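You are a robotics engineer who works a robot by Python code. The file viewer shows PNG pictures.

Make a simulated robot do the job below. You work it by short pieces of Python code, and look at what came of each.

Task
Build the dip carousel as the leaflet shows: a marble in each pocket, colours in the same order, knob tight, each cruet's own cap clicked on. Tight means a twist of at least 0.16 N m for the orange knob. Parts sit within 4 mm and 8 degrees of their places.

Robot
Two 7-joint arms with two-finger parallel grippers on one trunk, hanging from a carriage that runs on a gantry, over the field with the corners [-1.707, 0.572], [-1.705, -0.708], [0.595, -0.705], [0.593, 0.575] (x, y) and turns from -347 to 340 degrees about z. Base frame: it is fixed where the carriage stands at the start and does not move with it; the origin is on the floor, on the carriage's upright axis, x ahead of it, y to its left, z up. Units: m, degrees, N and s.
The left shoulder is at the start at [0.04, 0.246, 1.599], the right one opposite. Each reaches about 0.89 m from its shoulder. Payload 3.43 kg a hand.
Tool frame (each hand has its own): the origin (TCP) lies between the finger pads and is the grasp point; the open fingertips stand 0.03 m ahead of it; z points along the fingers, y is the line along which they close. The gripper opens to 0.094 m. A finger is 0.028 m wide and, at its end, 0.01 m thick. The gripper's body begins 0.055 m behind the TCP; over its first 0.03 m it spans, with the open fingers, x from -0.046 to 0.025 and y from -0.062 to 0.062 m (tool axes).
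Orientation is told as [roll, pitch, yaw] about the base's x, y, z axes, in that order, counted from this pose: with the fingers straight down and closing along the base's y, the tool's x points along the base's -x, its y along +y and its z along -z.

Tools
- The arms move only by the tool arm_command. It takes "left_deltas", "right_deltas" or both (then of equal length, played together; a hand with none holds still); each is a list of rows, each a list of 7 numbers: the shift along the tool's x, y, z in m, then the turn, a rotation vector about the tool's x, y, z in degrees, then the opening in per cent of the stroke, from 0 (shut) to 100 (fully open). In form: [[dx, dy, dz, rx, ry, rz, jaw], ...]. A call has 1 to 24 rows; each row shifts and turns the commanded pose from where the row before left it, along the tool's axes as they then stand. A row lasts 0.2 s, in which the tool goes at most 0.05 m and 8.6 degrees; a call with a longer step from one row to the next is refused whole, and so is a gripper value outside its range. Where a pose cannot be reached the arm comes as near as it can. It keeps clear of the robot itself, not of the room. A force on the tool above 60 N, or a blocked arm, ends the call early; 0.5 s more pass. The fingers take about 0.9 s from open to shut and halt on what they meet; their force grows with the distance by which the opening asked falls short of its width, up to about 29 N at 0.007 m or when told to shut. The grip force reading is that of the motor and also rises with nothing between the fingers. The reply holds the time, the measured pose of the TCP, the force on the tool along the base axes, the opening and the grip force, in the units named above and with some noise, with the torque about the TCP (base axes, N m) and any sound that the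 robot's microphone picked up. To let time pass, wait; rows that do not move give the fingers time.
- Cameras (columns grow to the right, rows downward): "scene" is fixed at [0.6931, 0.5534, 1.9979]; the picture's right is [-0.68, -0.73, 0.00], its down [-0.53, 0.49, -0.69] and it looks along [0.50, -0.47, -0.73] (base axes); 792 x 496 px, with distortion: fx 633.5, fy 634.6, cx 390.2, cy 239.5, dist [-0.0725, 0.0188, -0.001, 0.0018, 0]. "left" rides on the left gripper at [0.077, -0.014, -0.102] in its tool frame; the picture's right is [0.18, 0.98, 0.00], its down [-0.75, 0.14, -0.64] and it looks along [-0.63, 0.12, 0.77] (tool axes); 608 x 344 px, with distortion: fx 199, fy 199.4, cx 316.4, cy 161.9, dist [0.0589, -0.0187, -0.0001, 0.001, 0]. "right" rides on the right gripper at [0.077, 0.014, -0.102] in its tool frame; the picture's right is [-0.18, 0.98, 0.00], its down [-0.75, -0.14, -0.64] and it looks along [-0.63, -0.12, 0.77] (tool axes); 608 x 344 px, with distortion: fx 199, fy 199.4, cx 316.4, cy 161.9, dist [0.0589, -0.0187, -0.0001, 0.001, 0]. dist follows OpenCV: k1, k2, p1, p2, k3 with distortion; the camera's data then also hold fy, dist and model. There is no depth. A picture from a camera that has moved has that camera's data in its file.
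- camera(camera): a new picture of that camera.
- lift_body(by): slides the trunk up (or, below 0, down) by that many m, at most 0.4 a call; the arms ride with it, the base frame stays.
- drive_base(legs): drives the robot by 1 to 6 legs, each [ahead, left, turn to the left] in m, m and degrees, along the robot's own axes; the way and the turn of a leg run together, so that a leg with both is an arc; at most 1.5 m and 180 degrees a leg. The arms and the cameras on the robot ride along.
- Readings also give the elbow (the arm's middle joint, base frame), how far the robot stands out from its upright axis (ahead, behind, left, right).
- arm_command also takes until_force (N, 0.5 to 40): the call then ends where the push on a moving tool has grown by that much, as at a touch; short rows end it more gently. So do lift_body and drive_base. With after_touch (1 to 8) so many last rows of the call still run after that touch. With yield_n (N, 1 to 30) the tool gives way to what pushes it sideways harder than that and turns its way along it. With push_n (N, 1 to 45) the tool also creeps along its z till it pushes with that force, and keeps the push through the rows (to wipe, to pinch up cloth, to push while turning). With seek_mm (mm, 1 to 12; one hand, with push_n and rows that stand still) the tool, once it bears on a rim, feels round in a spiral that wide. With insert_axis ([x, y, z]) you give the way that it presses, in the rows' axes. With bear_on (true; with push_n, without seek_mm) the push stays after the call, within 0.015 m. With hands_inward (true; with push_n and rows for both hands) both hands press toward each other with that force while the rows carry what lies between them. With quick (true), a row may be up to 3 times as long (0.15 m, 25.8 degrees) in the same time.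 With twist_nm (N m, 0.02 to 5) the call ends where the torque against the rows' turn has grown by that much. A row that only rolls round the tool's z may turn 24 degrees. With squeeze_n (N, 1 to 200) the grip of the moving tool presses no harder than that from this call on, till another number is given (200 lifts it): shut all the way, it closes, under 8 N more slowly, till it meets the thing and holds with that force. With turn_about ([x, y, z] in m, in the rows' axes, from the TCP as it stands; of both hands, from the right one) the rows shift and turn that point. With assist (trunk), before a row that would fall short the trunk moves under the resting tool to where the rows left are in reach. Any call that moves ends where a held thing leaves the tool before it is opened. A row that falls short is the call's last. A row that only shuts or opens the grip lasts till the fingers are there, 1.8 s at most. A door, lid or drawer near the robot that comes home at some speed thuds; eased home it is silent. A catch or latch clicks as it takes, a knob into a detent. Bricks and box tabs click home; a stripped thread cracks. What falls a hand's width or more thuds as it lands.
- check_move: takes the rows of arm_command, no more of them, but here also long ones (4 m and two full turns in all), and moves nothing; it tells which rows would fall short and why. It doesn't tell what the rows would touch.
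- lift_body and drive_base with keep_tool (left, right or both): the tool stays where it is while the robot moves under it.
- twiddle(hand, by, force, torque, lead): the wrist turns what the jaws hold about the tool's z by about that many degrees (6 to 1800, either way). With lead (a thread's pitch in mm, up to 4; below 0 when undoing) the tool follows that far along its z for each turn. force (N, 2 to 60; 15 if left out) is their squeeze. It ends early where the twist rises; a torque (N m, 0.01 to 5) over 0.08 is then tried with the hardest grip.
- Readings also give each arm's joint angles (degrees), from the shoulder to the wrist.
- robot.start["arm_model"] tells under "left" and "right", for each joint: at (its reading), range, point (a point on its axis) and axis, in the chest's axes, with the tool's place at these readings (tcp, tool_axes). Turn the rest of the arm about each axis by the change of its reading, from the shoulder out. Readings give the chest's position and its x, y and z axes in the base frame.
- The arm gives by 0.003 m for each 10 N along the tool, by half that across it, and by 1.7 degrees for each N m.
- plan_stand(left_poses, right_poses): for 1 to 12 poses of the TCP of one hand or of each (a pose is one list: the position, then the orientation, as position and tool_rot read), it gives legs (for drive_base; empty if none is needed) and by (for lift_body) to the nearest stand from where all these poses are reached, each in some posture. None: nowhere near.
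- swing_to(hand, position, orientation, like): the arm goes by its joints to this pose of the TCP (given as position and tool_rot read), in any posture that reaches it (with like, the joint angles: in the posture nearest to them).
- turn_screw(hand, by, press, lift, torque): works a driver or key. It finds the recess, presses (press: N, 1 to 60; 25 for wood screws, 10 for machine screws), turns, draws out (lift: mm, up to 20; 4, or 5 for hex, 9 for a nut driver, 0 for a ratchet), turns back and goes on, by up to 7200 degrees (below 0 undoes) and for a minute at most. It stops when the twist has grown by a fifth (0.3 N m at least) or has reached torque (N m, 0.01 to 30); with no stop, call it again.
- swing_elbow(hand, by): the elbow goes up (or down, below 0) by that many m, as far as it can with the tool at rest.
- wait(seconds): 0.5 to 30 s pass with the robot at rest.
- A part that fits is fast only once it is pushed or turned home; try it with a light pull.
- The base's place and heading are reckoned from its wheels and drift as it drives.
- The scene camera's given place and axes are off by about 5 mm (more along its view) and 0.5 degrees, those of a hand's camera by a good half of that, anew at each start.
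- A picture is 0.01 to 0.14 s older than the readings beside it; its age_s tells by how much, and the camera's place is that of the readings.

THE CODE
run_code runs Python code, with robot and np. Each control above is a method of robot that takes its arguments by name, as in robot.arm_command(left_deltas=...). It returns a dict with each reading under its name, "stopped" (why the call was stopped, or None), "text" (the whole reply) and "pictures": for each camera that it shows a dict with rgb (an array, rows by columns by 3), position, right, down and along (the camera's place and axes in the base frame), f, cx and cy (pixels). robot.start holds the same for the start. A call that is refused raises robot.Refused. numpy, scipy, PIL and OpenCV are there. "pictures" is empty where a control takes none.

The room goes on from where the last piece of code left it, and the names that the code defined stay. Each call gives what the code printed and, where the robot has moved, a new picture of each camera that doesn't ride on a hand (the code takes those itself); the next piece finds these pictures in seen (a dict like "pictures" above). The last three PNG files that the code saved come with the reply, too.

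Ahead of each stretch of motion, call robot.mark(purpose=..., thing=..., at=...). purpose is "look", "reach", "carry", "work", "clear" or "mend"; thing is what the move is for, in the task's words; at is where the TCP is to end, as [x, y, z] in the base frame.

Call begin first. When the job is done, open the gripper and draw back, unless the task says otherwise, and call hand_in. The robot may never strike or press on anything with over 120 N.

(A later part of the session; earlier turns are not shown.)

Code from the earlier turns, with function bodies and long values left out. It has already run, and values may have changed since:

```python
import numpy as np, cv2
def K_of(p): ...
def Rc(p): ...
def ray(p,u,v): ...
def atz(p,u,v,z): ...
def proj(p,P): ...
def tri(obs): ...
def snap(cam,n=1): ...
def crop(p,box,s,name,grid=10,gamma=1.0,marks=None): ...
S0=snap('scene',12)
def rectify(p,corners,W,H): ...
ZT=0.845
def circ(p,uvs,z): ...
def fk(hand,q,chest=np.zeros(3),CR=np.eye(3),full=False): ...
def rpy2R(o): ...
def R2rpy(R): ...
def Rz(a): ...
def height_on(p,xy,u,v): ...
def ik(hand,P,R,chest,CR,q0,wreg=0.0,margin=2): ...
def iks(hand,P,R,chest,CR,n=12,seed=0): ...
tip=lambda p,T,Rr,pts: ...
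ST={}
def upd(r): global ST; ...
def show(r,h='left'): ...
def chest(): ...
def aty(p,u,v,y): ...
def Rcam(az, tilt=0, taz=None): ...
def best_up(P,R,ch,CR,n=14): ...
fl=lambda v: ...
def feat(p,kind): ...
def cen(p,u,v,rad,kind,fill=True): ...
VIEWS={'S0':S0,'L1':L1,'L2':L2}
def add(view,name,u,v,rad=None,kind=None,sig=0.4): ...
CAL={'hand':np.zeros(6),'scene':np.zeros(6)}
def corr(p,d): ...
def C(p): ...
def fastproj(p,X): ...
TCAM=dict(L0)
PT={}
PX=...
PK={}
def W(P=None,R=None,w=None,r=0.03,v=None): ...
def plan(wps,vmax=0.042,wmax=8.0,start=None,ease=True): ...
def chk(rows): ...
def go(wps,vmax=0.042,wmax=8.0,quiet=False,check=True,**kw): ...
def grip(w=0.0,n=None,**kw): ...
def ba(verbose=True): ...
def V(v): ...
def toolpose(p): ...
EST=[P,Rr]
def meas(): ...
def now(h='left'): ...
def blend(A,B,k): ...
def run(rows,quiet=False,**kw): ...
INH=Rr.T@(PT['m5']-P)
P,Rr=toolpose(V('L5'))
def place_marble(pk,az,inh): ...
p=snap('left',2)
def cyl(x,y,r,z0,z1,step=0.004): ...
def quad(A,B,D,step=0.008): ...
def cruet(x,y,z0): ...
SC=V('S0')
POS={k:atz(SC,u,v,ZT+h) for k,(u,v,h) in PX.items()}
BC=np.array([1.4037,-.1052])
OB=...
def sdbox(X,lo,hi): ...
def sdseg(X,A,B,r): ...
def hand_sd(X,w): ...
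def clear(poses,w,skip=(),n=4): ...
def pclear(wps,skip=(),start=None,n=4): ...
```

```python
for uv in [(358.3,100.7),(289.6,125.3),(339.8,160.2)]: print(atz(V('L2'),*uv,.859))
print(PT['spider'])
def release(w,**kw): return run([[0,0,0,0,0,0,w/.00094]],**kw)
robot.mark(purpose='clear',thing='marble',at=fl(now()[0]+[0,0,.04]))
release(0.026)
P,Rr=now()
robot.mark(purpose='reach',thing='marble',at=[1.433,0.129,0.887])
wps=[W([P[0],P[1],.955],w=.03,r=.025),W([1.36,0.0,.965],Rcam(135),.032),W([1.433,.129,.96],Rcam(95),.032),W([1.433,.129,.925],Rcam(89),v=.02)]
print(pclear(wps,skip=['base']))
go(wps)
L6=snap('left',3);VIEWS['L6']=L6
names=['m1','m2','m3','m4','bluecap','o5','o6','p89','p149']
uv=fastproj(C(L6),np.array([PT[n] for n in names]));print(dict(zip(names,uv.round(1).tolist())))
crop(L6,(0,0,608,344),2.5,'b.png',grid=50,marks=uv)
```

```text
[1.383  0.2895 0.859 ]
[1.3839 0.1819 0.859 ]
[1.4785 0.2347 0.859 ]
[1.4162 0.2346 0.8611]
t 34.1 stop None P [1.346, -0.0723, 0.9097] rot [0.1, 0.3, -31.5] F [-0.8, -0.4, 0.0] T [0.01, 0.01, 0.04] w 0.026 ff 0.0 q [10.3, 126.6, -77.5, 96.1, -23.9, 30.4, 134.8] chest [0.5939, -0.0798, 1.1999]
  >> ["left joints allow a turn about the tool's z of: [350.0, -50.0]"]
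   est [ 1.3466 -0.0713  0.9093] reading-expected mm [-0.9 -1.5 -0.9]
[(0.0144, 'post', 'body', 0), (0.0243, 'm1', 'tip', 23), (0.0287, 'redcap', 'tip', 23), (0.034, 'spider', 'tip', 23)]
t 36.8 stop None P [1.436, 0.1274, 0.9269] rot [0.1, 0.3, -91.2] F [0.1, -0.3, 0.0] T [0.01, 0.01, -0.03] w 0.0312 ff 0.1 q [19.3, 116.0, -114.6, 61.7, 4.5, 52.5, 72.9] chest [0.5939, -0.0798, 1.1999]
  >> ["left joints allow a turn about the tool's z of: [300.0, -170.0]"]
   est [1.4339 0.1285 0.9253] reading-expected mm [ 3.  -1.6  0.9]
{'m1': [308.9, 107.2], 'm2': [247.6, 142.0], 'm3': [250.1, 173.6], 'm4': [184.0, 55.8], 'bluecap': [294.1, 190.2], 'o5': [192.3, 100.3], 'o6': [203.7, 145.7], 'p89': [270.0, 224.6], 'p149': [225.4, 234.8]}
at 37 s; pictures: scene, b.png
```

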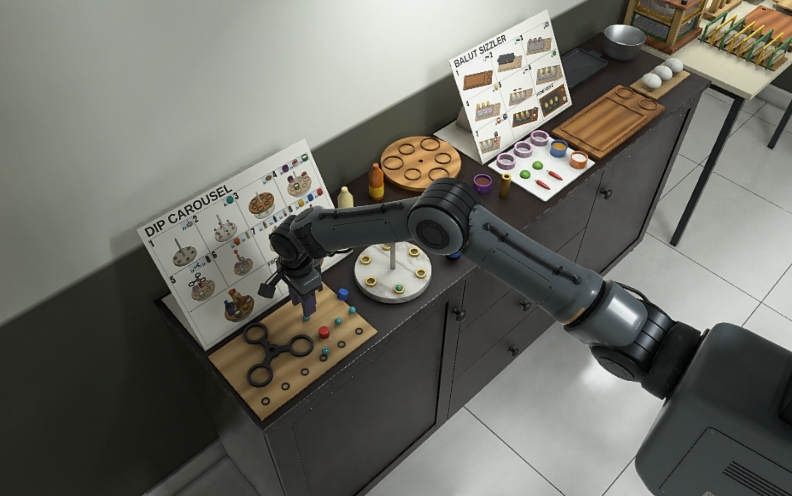

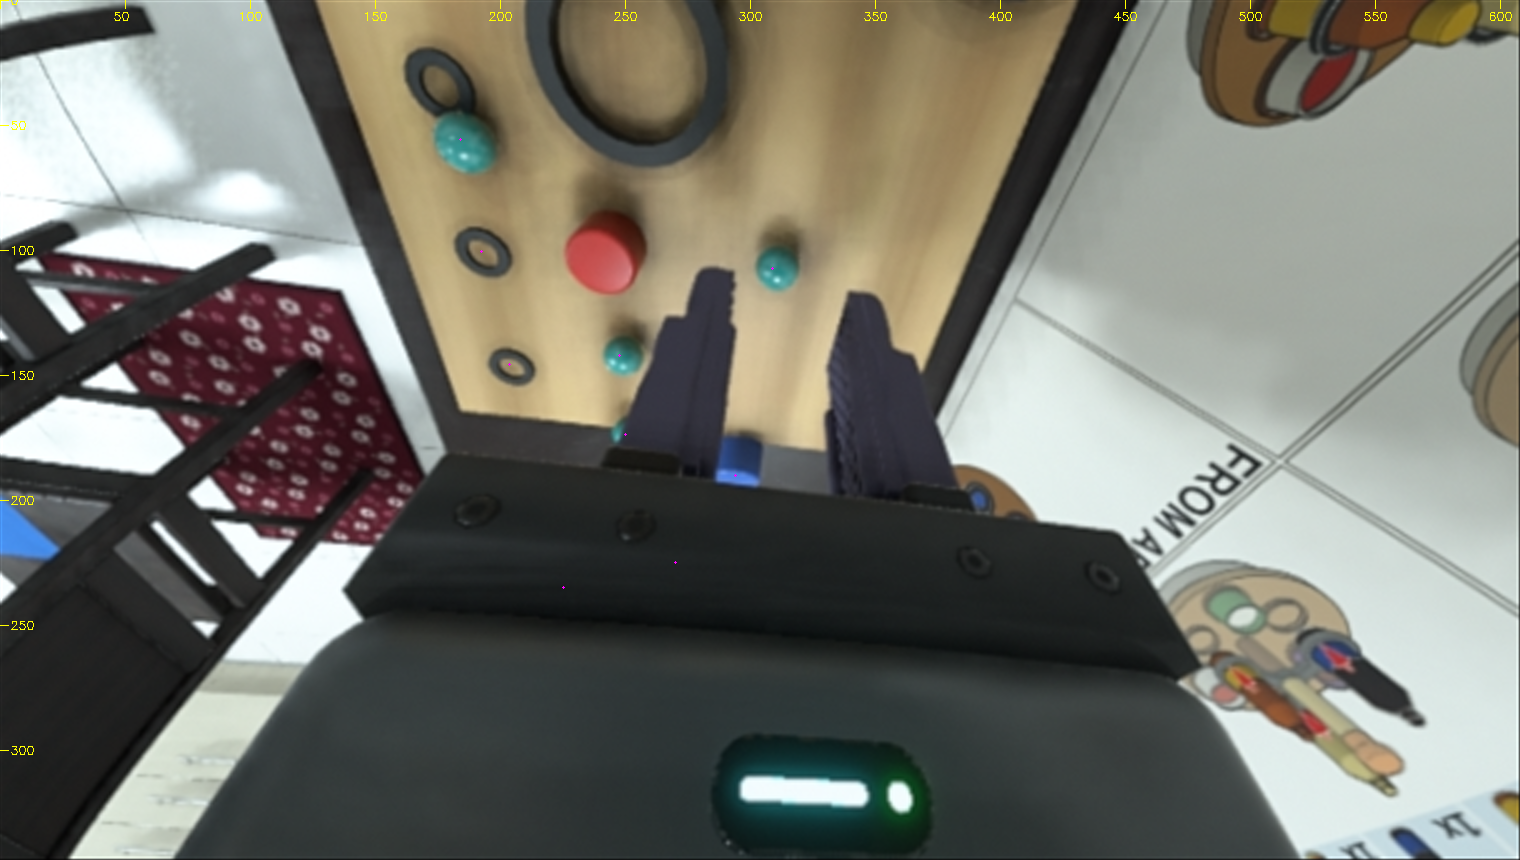

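```python
def auto(view,names):
    p=C(VIEWS[view])
    for n in names:
        u,v=fastproj(p,PT[n])[0]; d=np.dot(PT[n]-p['position'],p['along']); c=d/np.linalg.norm(PT[n]-p['position'])
        add(view,n,u,v,199*(.008 if n[0]=='m' else .0095)/d/c*1.55,'teal' if n[0]=='m' else 'dark')
def fix(view,show=()):
    ba(list(show) or False); P,Rr=toolpose(V(view)); M=meas(); print('tool',P,R2rpy(Rr).round(2),'minus reading mm',((P-M[0])*1000).round(1)); EST[:]=[P,Rr]; return P,Rr
auto('L6',['m1','m2','m4','o5','o6'])
add('L6','redcap',240.3,103.3);add('S0','redcap',323.5,330);add('L3','redcap',183,170);add('L5','redcap',577,53,sig=1)
fix('L6',['m1','m2','m4','redcap'])
def pick_marble(m,az,z=.8872,w=.030):
    go([W([PT[m][0],PT[m][1],z],Rcam(az),w)],until_force=2.5)
    r=grip(0,8); p=snap('left',2); return p
p=pick_marble('m1',89)
crop(p,(250,80,380,180),8,'a.png',grid=20,gamma=.8)
```

```text
L6 m1 310.71 107.41 8.23 moved 1.8
L6 m2 248.92 142.7 7.2 moved 1.5
L6 m4 185.39 56.13 12.14 moved 1.5
L6 o5 193.39 100.53 10.69 moved 1.1
L6 o6 204.61 146.41 8.37 moved 1.2
hand [ 1.7626 -0.7557  2.0405] [ 0.1323  0.0093 -0.1218] scene [-3.1152 -2.5291  2.5288] [ 0.3543  0.173  -0.0995] g [ 0.0006 -0.0002] rms 0.4410875161315283
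m1 [1.4342 0.1293 0.8617] [('S0', (0.1, -0.2)), ('L1', (0.1, 0.0)), ('L2', (0.2, -0.1)), ('L5', (-0.0, 0.0)), ('L6', (-0.1, 0.0))]
m2 [1.3792 0.0829 0.8617] [('S0', (0.0, -0.2)), ('L1', (0.1, -0.1)), ('L3', (-0.1, 0.1)), ('L5', (-0.1, 0.0)), ('L6', (-0.1, -0.3))]
m4 [1.3379 0.1526 0.861 ] [('S0', (0.1, -0.2)), ('L1', (-0.1, -0.0)), ('L2', (0.0, -0.1)), ('L3', (-0.0, 0.0)), ('L6', (0.0, -0.1))]
redcap [1.3761 0.1257 0.8679] [('L6', (-0.0, 0.3)), ('S0', (-0.3, 0.4)), ('L3', (0.0, -0.5)), ('L5', (0.7, 2.5))]
tool [1.4375 0.1281 0.9264] [  0.07   0.21 -90.89] minus reading mm [ 1.5  0.7 -0.5]
t 39.0 stop None P [1.4337, 0.1263, 0.8893] rot [0.0, 0.1, -91.1] F [0.1, 0.4, -0.1] T [-0.01, 0.03, 0.0] w 0.0302 ff 0.1 q [23.6, 112.1, -118.4, 60.4, 4.4, 49.6, 72.9] chest [0.5939, -0.0798, 1.1999]
  >> ["left joints allow a turn about the tool's z of: [300.0, -180.0]"]
   est [1.4341 0.1284 0.8875] reading-expected mm [-0.5 -3.   1.1]
t 40.4 stop None P [1.4336, 0.1262, 0.8892] rot [0.0, 0.1, -91.1] F [-0.6, 0.3, 0.1] T [0.01, -0.03, 0.01] w 0.0148 ff 6.6 q [23.6, 112.1, -118.4, 60.4, 4.4, 49.6, 72.9] chest [0.5939, -0.0798, 1.1999]
  >> ["left joints allow a turn about the tool's z of: [300.0, -180.0]"]
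   est [1.4339 0.1277 0.8877] reading-expected mm [-0.5 -2.2  0.7]
at 40 s; pictures: scene, a.png
```

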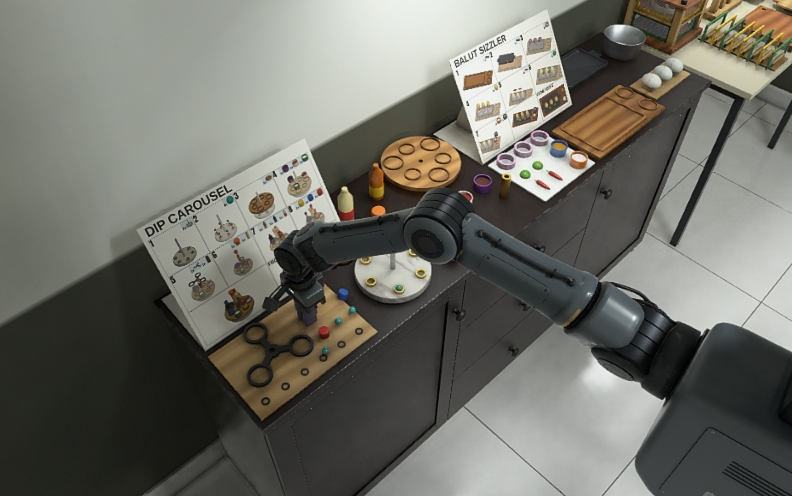

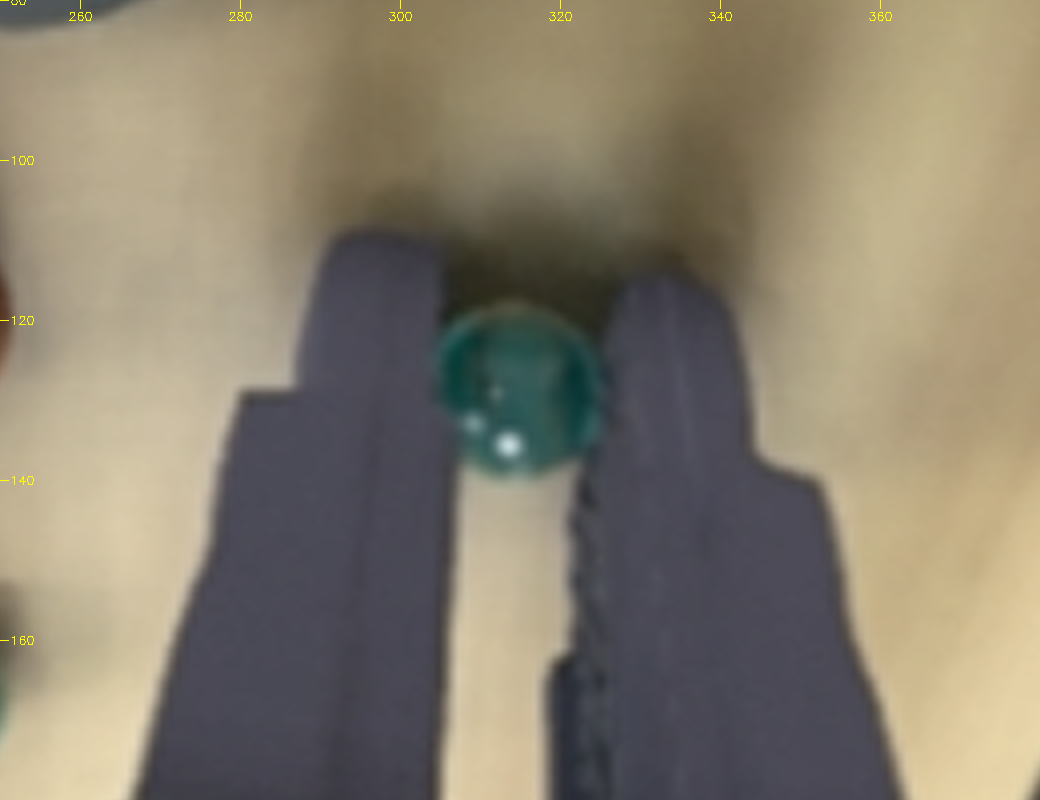

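```python
def inhand(p,zm=.8615,uv=None):
    if uv is None:
        u,v,rr=cen(p,314.5,130,17,'teal')
    else: u,v=uv
    zt=(meas()[0][2]-.0008)-zm
    tc=corr(TCAM,CAL['hand']); X=atz(tc,u,v,zt); print('in hand px',round(u,1),round(v,1),X); return X
INH=inhand(p); del OB['m1']
def carry_marble(pk,az,via,view):
    P,Rr=now(); R1=Rcam(az); t=PT[pk]-R1@np.array([INH[0],0,0])
    robot.mark(purpose='carry',thing='marble',at=[float(t[0]),float(t[1]),0.909])
    wps=[W([P[0],P[1],via[0]],v=0.03,r=.025)]+via[1:]+[W([t[0],t[1],via[0]],R1,r=.02),W([t[0],t[1],.932],v=0.02)]
    c=pclear(wps,skip=['base']); print(c)
    go(wps)
    VIEWS[view]=snap('left',3); p=VIEWS[view]
    names=[k for k in PK]
    uv=fastproj(C(p),np.array([PT.get(n,PK[n]) for n in names]));print(dict(zip(names,uv.round(1).tolist())))
    crop(p,(190,70,440,210),6,'a.png',grid=10,marks=uv); crop(p,(0,0,608,344),2.5,'b.png',grid=50)
carry_marble('p89',89,[.955],'L7')
```

```text
in hand px 315.1 129.1 [0.0024 0.0005 0.0269]
[(0.0139, 'post', 'body', 17), (0.0293, 'spider', 'tip', 0), (0.0365, 'redcap', 'tip', 0), (0.0461, 'm2', 'tip', 0)]
t 42.7 stop None P [1.4035, -0.0403, 0.9327] rot [0.0, 0.1, -91.1] F [-0.5, 0.1, 0.1] T [-0.01, -0.01, 0.02] w 0.0148 ff 6.3 q [-4.6, 125.1, -81.3, 82.8, -3.6, 42.2, 82.4] chest [0.5939, -0.0798, 1.2004]
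  >> ["left joints allow a turn about the tool's z of: [300.0, -130.0]"]
   est [ 1.4049 -0.0398  0.9319] reading-expected mm [-2.  -0.7 -0.3]
{'p29': [369.3, 154.5], 'p-90': [297.7, 211.2], 'p-151': [249.5, 186.5], 'p149': [246.5, 135.5], 'p89': [317.6, 113.0], 'p-31': [349.2, 198.8]}
at 43 s; pictures: scene, a.png, b.png
```

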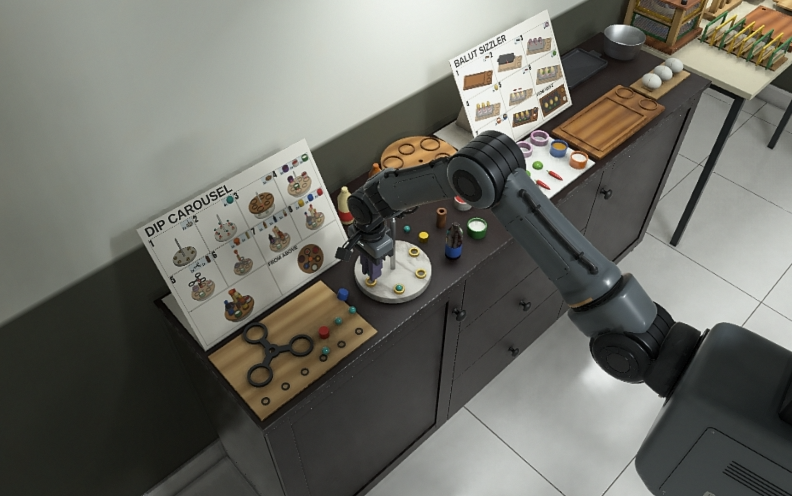

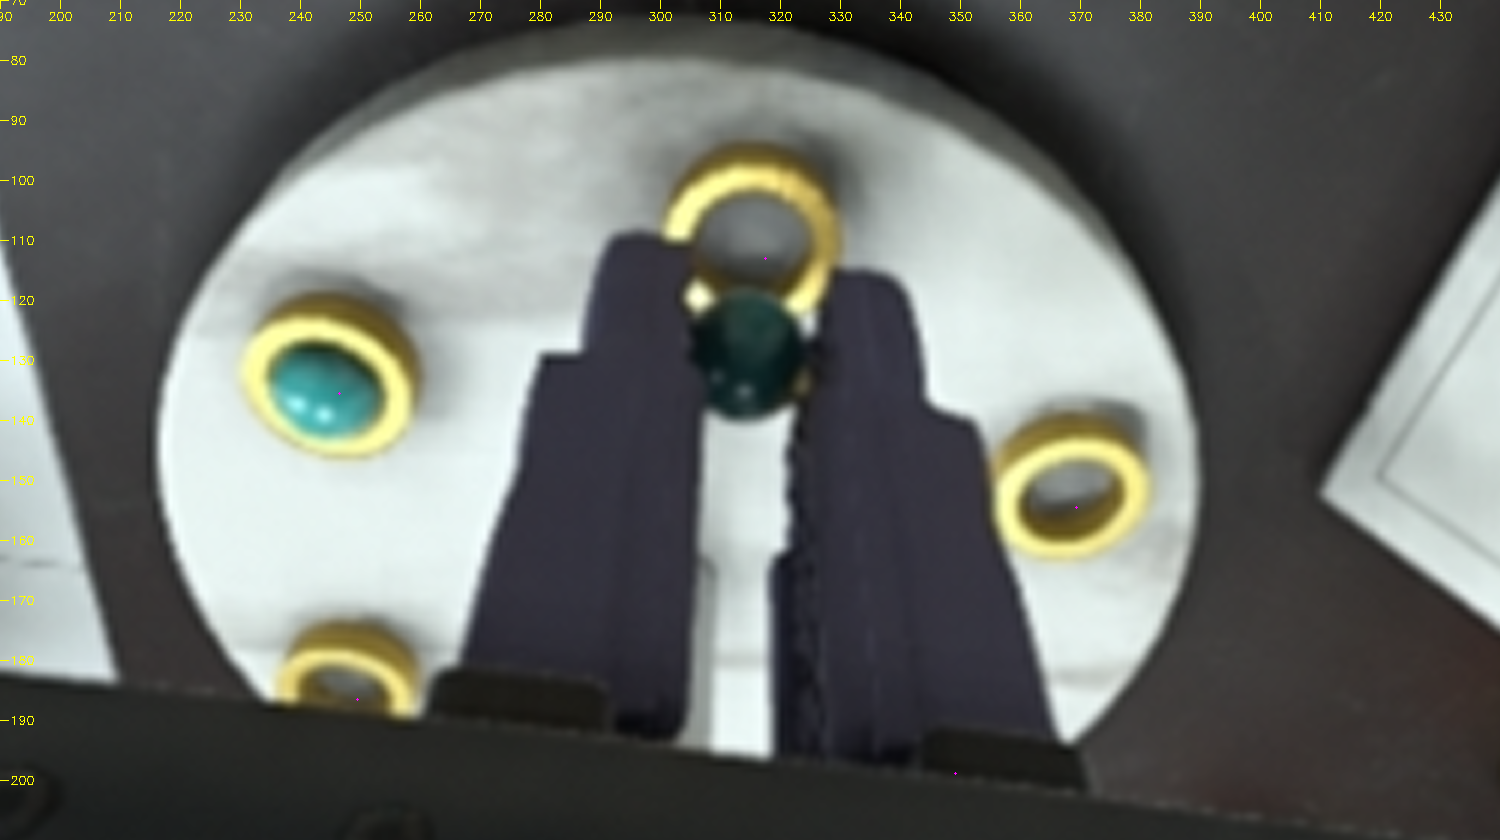

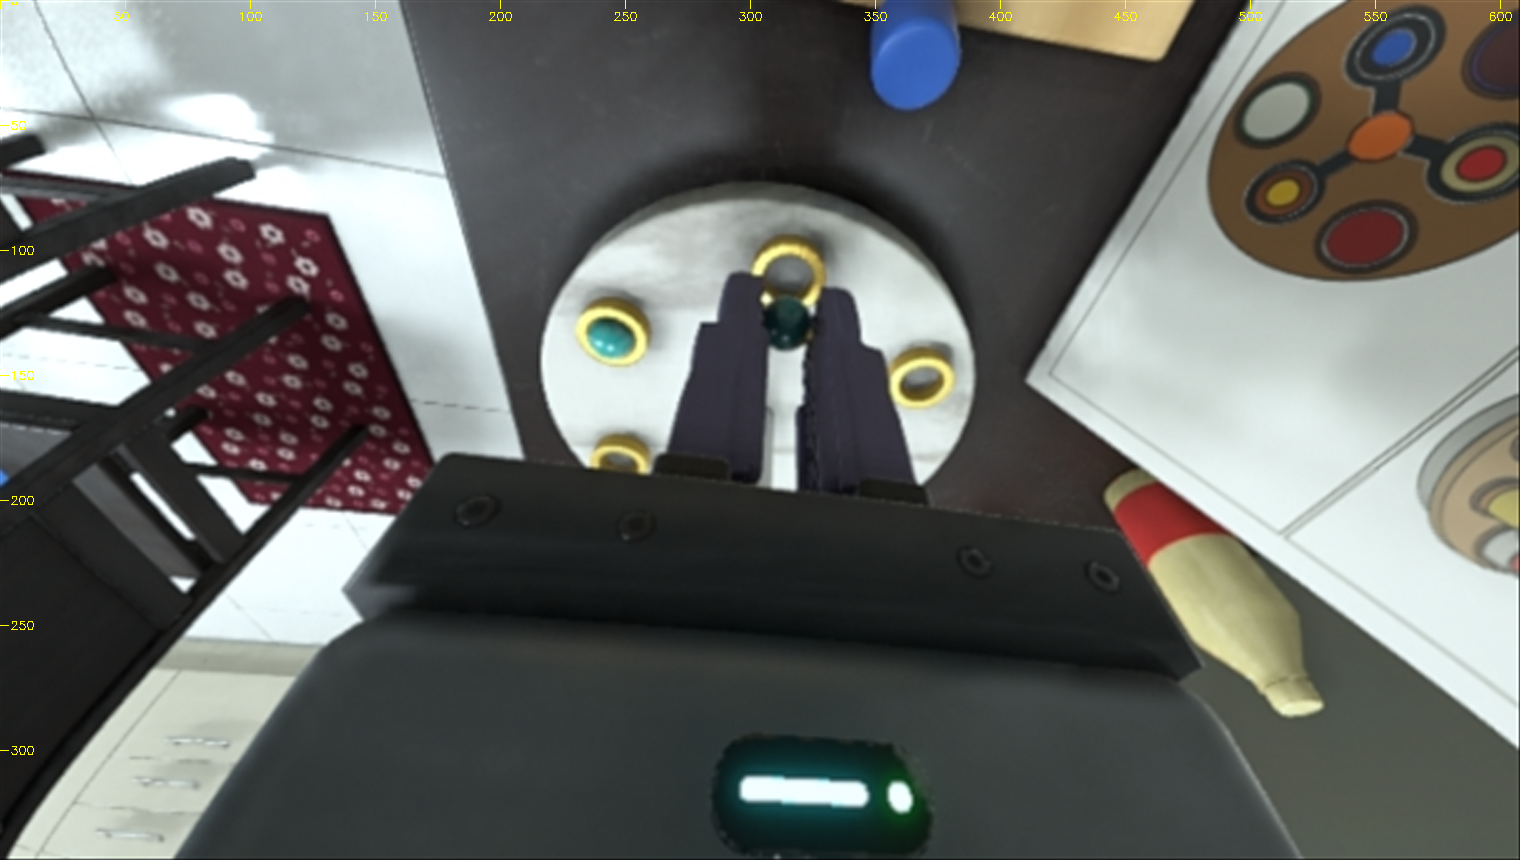

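```python
for n,u,v in [('p89',315.3,110.9),('p149',244.6,134.1),('p29',368.5,153),('p-151',248,185.6)]: add('L7',n,u,v)
add('L7','bluecap',365.5,25,sig=.8)
add('L7','cr_red',519.5,283,sig=1);add('S0','cr_red',344,188,sig=.6)
fix('L7',['p89','p29','p149','cr_red'])
place_marble('p89',89,INH)
p=snap('left',2); crop(p,(250,80,380,180),6,'a.png',grid=20,gamma=.8)
print(cen(p,314.5,130,17,'teal'))
OB['redcap']=cyl(*PT['redcap'][:2],.012,.853,.871)
OB['spider']=np.vstack([cyl(x,y,.028,.853,.862) for x,y in[(1.383,.2895),(1.384,.182),(1.4785,.2347)]])
for az in range(0,61,10): print(az,clear([(np.r_[PT['m4'][:2],.887],Rcam(az))],.028,skip=['m4'],n=2))
```

```text
hand [ 1.9056 -0.5836  1.9068] [ 0.076   0.038  -0.1823] scene [-4.7748 -2.1856  3.5005] [ 0.3663  0.1017 -0.1409] g [ 0.0007 -0.0001] rms 0.4510480881076183
p89 [ 1.4048 -0.0366  0.8754] [('S0', (-0.1, 0.1)), ('L1', (-0.1, -0.0)), ('L5', (0.1, -0.1)), ('L7', (0.0, 0.1))]
p29 [ 1.4633 -0.0722  0.8752] [('S0', (0.0, -0.0)), ('L7', (-0.0, -0.0))]
p149 [ 1.3451 -0.0687  0.8761] [('L2', (0.0, 0.0)), ('S0', (-0.1, -0.1)), ('L1', (0.0, 0.2)), ('L5', (-0.1, -0.1)), ('L7', (-0.1, -0.1))]
cr_red [ 1.6157 -0.1419  0.9548] [('L7', (0.1, -0.0)), ('S0', (0.1, -0.0))]
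tool [ 1.404  -0.0393  0.9311] [  0.11   0.03 -90.96] minus reading mm [ 0.5  1.  -1.6]
t 43.9 stop None P [1.4023, -0.0408, 0.9111] rot [0.0, 0.1, -91.1] F [0.4, 1.1, 0.1] T [0.02, 0.01, 0.01] w 0.0148 ff 7.1 q [-4.7, 122.8, -81.0, 82.4, -3.9, 40.3, 82.2] chest [0.5939, -0.0798, 1.2004]
  >> ["left joints allow a turn about the tool's z of: [300.0, -130.0]"]
   est [ 1.4037 -0.0395  0.9097] reading-expected mm [-2.  -1.8  0.6]
(314.60320368694215, 128.58990743458656, np.float64(8.710239788764612))
0 [(0.005, 'spider', 'tip', 0), (0.0109, 'redcap', 'finger', 0)]
10 [(0.0065, 'redcap', 'finger', 0), (0.0089, 'spider', 'tip', 0)]
20 [(0.0043, 'redcap', 'finger', 0), (0.0119, 'spider', 'tip', 0)]
30 [(0.004, 'redcap', 'finger', 0), (0.0145, 'spider', 'tip', 0)]
40 [(0.0046, 'redcap', 'finger', 0), (0.0129, 'spider', 'tip', 0)]
50 [(0.0053, 'redcap', 'finger', 0), (0.0102, 'spider', 'tip', 0)]
60 [(0.0054, 'redcap', 'finger', 0), (0.0065, 'spider', 'tip', 0)]
at 44 s; pictures: scene, a.png
```

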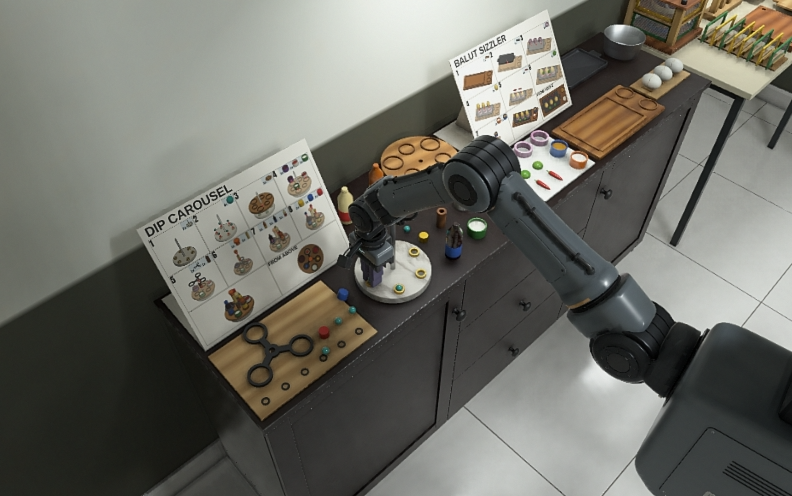

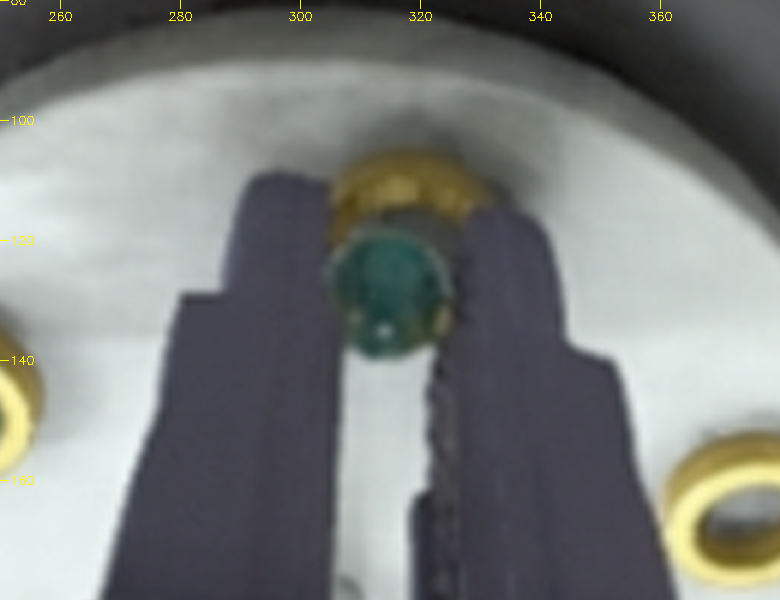

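```python
P,Rr=now()
go([W(P+[.0022,.0008,-.0018])],until_force=2.5)
def next_marble(m,az,via,view,names,w=.030,zup=.955):
    robot.mark(purpose='clear',thing='marble',at=fl(now()[0]+[0,0,.04]))
    release(0.026,quiet=True)
    P,Rr=now(); t=PT[m] if m in PT else POS[m]
    robot.mark(purpose='reach',thing='marble',at=[float(t[0]),float(t[1]),0.887])
    wps=[W([P[0],P[1],zup],w=w,r=.025)]+via+[W([t[0],t[1],.955],Rcam(az),w,r=.02),W([t[0],t[1],t[2]+.06],v=.02)]
    c=pclear(wps,skip=['base']); print(c); assert c[0][0]>.008
    go(wps)
    VIEWS[view]=snap('left',3); p=VIEWS[view]
    uv=fastproj(C(p),np.array([PT.get(n,POS.get(n)) for n in names]));print(dict(zip(names,uv.round(1).tolist())))
    crop(p,(0,0,608,344),2.5,'b.png',grid=50,marks=uv)
next_marble('m4',50,[],'L8',['m2','m3','m4','o5','o6','redcap'],w=.028)
```

```text
t 44.9 stop stopped in row 1 (left hand): the force on the tool changed by as much as was asked; the commanded pose now lies on the row's line, as far along as the tool got P [1.4042, -0.0388, 0.9105] rot [0.0, 0.1, -91.1] F [0.5, -0.2, 0.7] T [0.03, 0.01, 0.01] w 0.0148 ff 6.4 q [-4.7, 122.3, -80.9, 81.8, -4.0, 40.4, 82.1] chest [0.5939, -0.0798, 1.2003]
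  >> ["left joints allow a turn about the tool's z of: [300.0, -130.0]", "stopped in row 1 (left hand): the force on the tool changed by as much as was asked; the commanded pose now lies on the row's line, as far along as the tool got"]
   est [ 1.4042 -0.0388  0.9095] reading-expected mm [-1.7 -0.1  1.6]
[(0.0145, 'post', 'body', 1), (0.0203, 'm4', 'tip', 22), (0.0207, 'redcap', 'tip', 22), (0.0292, 'spider', 'tip', 22)]
t 48.5 stop None P [1.3396, 0.1539, 0.9201] rot [0.0, -0.5, -130.3] F [0.0, 0.7, -0.5] T [-0.04, 0.01, 0.06] w 0.0331 ff 0.1 q [8.1, 123.4, -120.3, 84.6, 22.5, 38.3, 38.0] chest [0.5939, -0.0798, 1.1998]
  >> ["left joints allow a turn about the tool's z of: [240.0, -190.0]"]
   est [1.3381 0.1533 0.9207] reading-expected mm [ 2.1  0.9 -2.3]
{'m2': [385.0, 151.6], 'm3': [397.9, 178.4], 'm4': [313.6, 114.8], 'o5': [327.3, 144.2], 'o6': [347.5, 174.9], 'redcap': [368.1, 122.9]}
at 49 s; pictures: scene, b.png
```

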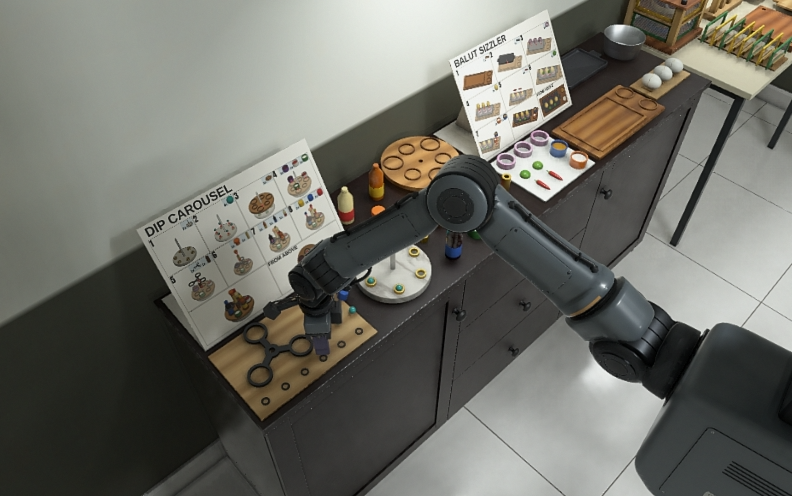

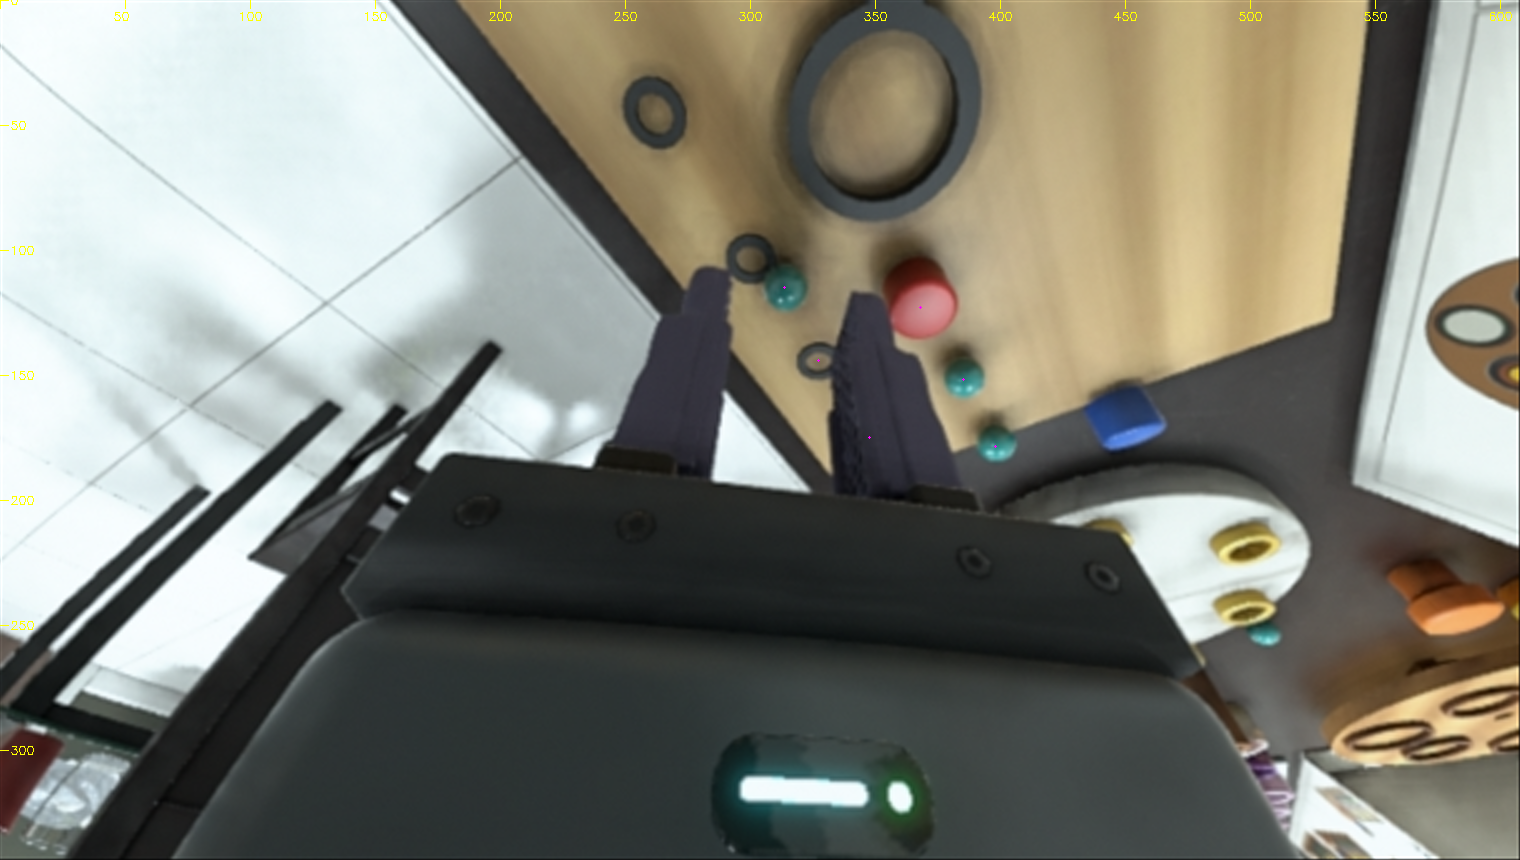

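```python
auto('L8',['m2','m3','o3'])
add('L8','m4',314.2,115.8);add('L8','p29',498.3,219.6);add('L8','p-31',497.8,244.8);add('L8','m6',505.8,253.5,sig=.6)
add('L8','knob',583,246,sig=.8);add('S0','knob',378,210.5);add('L8','redcap',369.3,123.7)
fix('L8',['m4','m6','knob','p-31','redcap'])
crop(VIEWS['L8'],(488,200,608,330),10,'a.png',grid=10,gamma=.55)
crop(S0,(370,125,475,210),14,'b.png',grid=10,gamma=.55)
```

```text
L8 m2 385.62 151.8 7.18 moved 0.6
L8 m3 398.56 178.5 6.86 moved 0.7
L8 o3 262.05 44.59 13.84 moved 1.6
hand [ 1.8567 -0.7116  2.3399] [ 0.1051  0.0263 -0.1716] scene [-5.0069 -0.5322  4.7708] [ 0.3012  0.0959 -0.1685] g [ 0.0005 -0.0002] rms 0.47295168136741444
m4 [1.3378 0.1527 0.8613] [('S0', (0.1, -0.3)), ('L1', (-0.2, 0.1)), ('L2', (-0.1, -0.0)), ('L3', (-0.2, 0.0)), ('L6', (-0.0, -0.0)), ('L8', (-0.1, -0.6))]
m6 [ 1.4825 -0.2262  0.856 ] [('S0', (-0.2, -0.3)), ('L8', (-0.4, -0.0))]
knob [ 1.5638 -0.2046  0.8735] [('L8', (-0.0, 0.0)), ('S0', (-0.0, -0.0))]
p-31 [ 1.4615 -0.1403  0.8749] [('S0', (0.1, 0.1)), ('L8', (0.1, 0.0))]
redcap [1.376  0.1258 0.8683] [('L6', (0.0, 0.5)), ('S0', (-0.3, 0.3)), ('L3', (-0.1, -0.3)), ('L5', (0.7, 2.9)), ('L8', (-0.2, -0.2))]
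tool [1.3391 0.1552 0.9192] [   0.14   -0.39 -130.09] minus reading mm [-0.5  1.3 -0.9]
at 49 s; pictures: a.png, b.png
```

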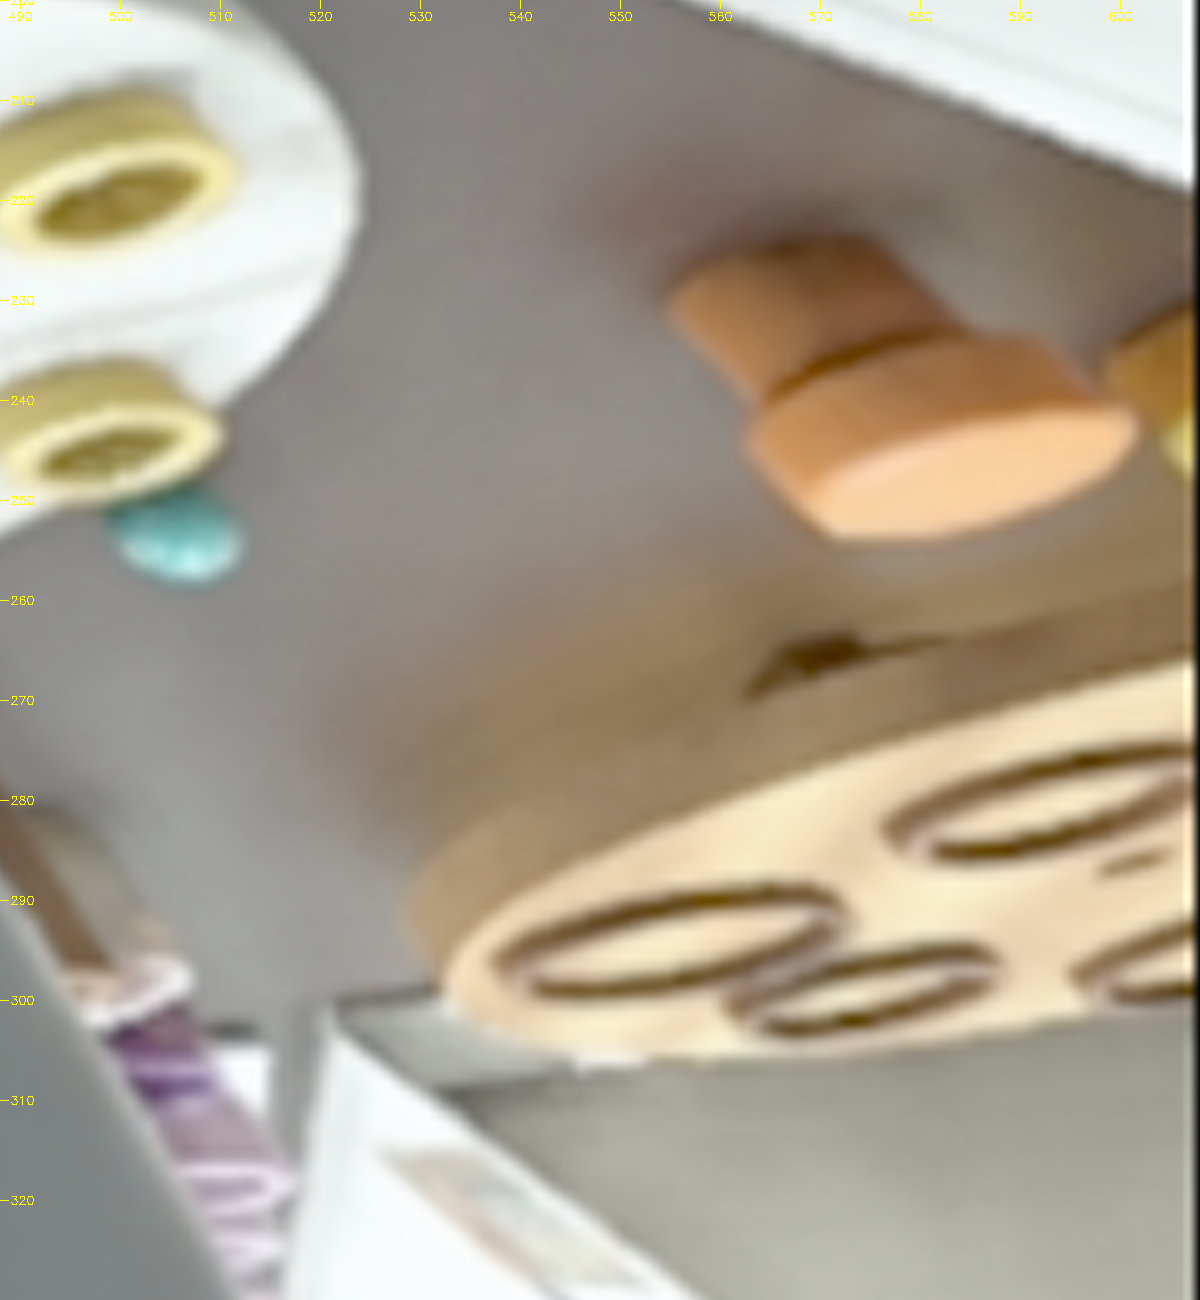

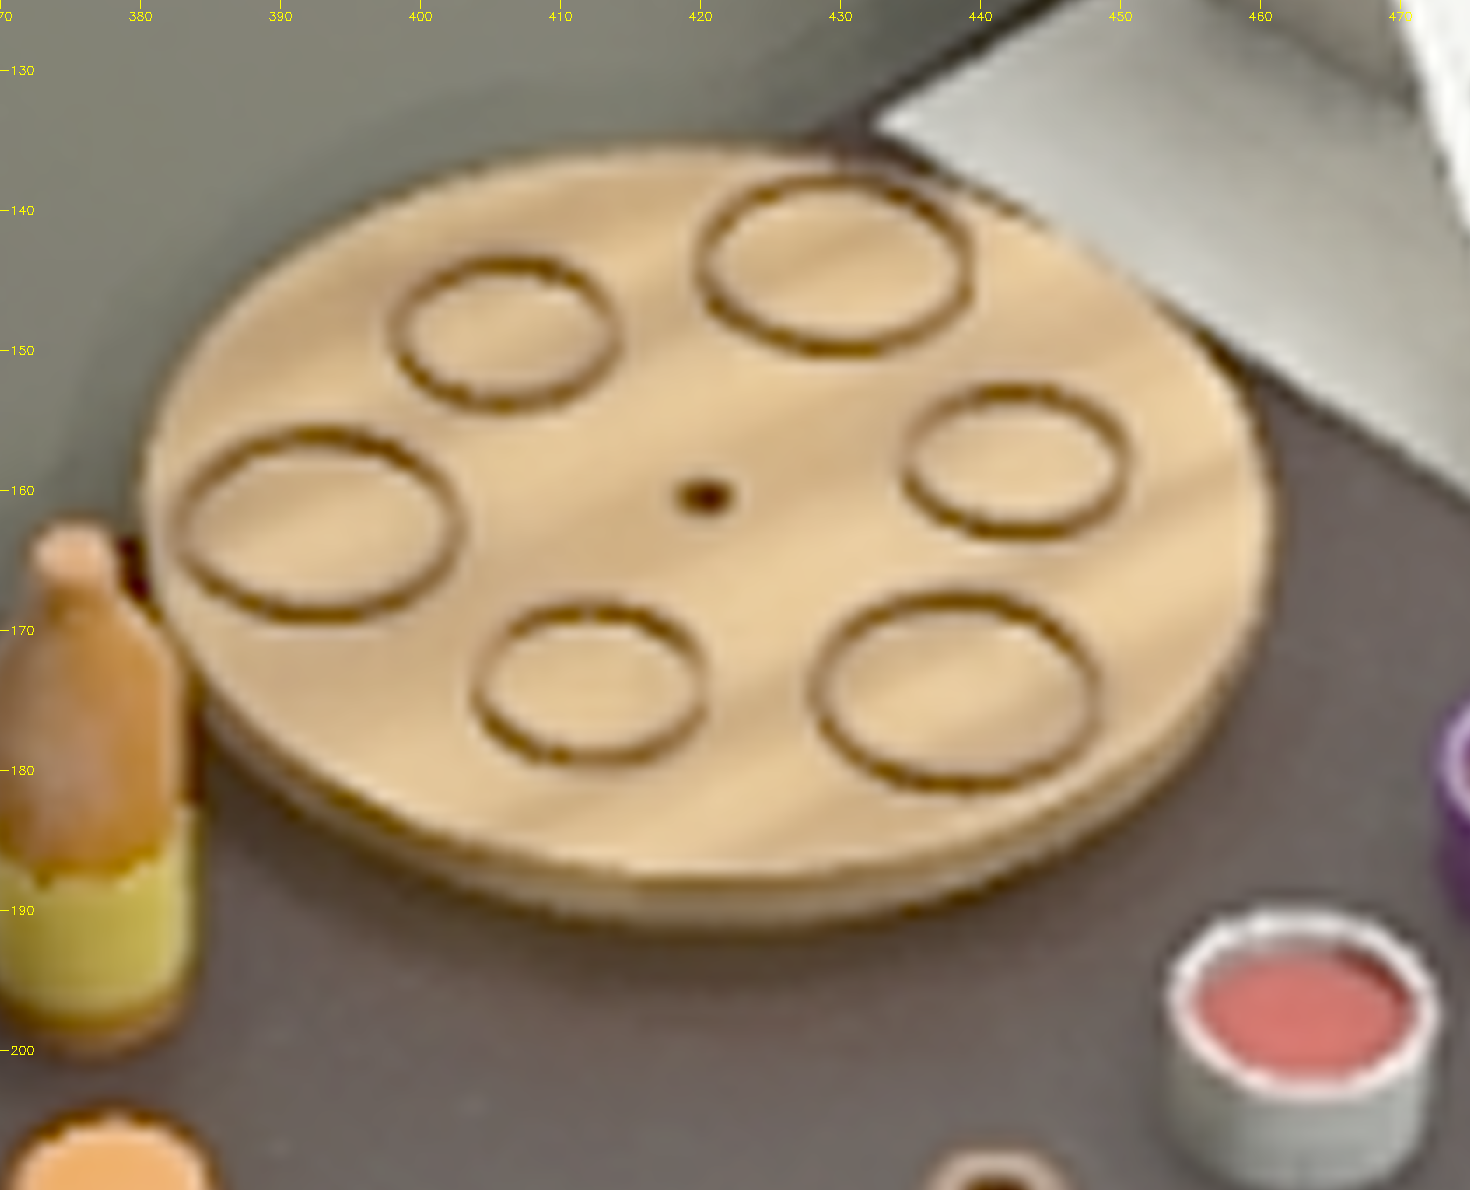

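```python
BIAS=np.array([.0014,.0012,0])
def pick_marble(m,az,z=.8868,w=.030):
    go([W(np.array([PT[m][0],PT[m][1],z])+BIAS,Rcam(az),w)],until_force=2.5)
    r=grip(0,8); p=snap('left',2); crop(p,(250,80,380,180),6,'c.png',grid=20,gamma=.8); return p
p=pick_marble('m4',50,w=.028)
INH=inhand(p)
assert 0.014<ST['left_gripper_width']<0.0158 and abs(INH[0])<.007 and INH[2]<.0285
del OB['m4']
carry_marble('p29',29,[.955,W([1.46,-.01,.96],Rcam(45),r=.04)],'L9')
```

```text
t 50.5 stop None P [1.3395, 0.1549, 0.8895] rot [0.1, 0.2, -130.2] F [-0.2, -0.3, 0.3] T [-0.04, 0.04, 0.02] w 0.0298 ff 0.0 q [9.7, 119.7, -121.3, 83.5, 21.6, 35.2, 37.9] chest [0.5939, -0.0798, 1.1998]
  >> ["left joints allow a turn about the tool's z of: [240.0, -200.0]"]
   est [1.3393 0.1542 0.8873] reading-expected mm [0.3 1.  1.7]
t 52.3 stop None P [1.3396, 0.1548, 0.8894] rot [0.1, 0.2, -130.2] F [0.7, -0.9, -0.8] T [-0.02, -0.01, -0.02] w 0.015 ff 6.6 q [9.7, 119.7, -121.3, 83.4, 21.6, 35.3, 37.9] chest [0.5939, -0.0798, 1.1998]
  >> ["left joints allow a turn about the tool's z of: [240.0, -200.0]"]
   est [1.3394 0.1544 0.8876] reading-expected mm [0.3 0.6 1.1]
in hand px 315.6 135.9 [-0.0034  0.002   0.0271]
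[(0.0141, 'spider', 'tip', 0), (0.0195, 'post', 'body', 24), (0.023, 'redcap', 'tip', 0), (0.0544, 'm2', 'tip', 6)]
t 54.9 stop None P [1.4624, -0.0723, 0.9308] rot [-0.2, 0.2, -150.9] F [-1.0, 0.8, -0.1] T [0.01, 0.0, 0.02] w 0.015 ff 6.1 q [-23.4, 118.2, -73.6, 64.3, 13.6, 50.8, 38.4] chest [0.5939, -0.0798, 1.2001]
  >> ["left joints allow a turn about the tool's z of: [260.0, -210.0]"]
   est [ 1.4649 -0.0712  0.9313] reading-expected mm [-3.6 -1.6 -2.2]
{'p29': [312.7, 116.6], 'p-90': [345.8, 202.1], 'p-151': [294.2, 212.4], 'p149': [244.5, 189.1], 'p89': [242.2, 139.2], 'p-31': [365.2, 157.6]}
at 55 s; pictures: scene, c.png, a.png, b.png
```

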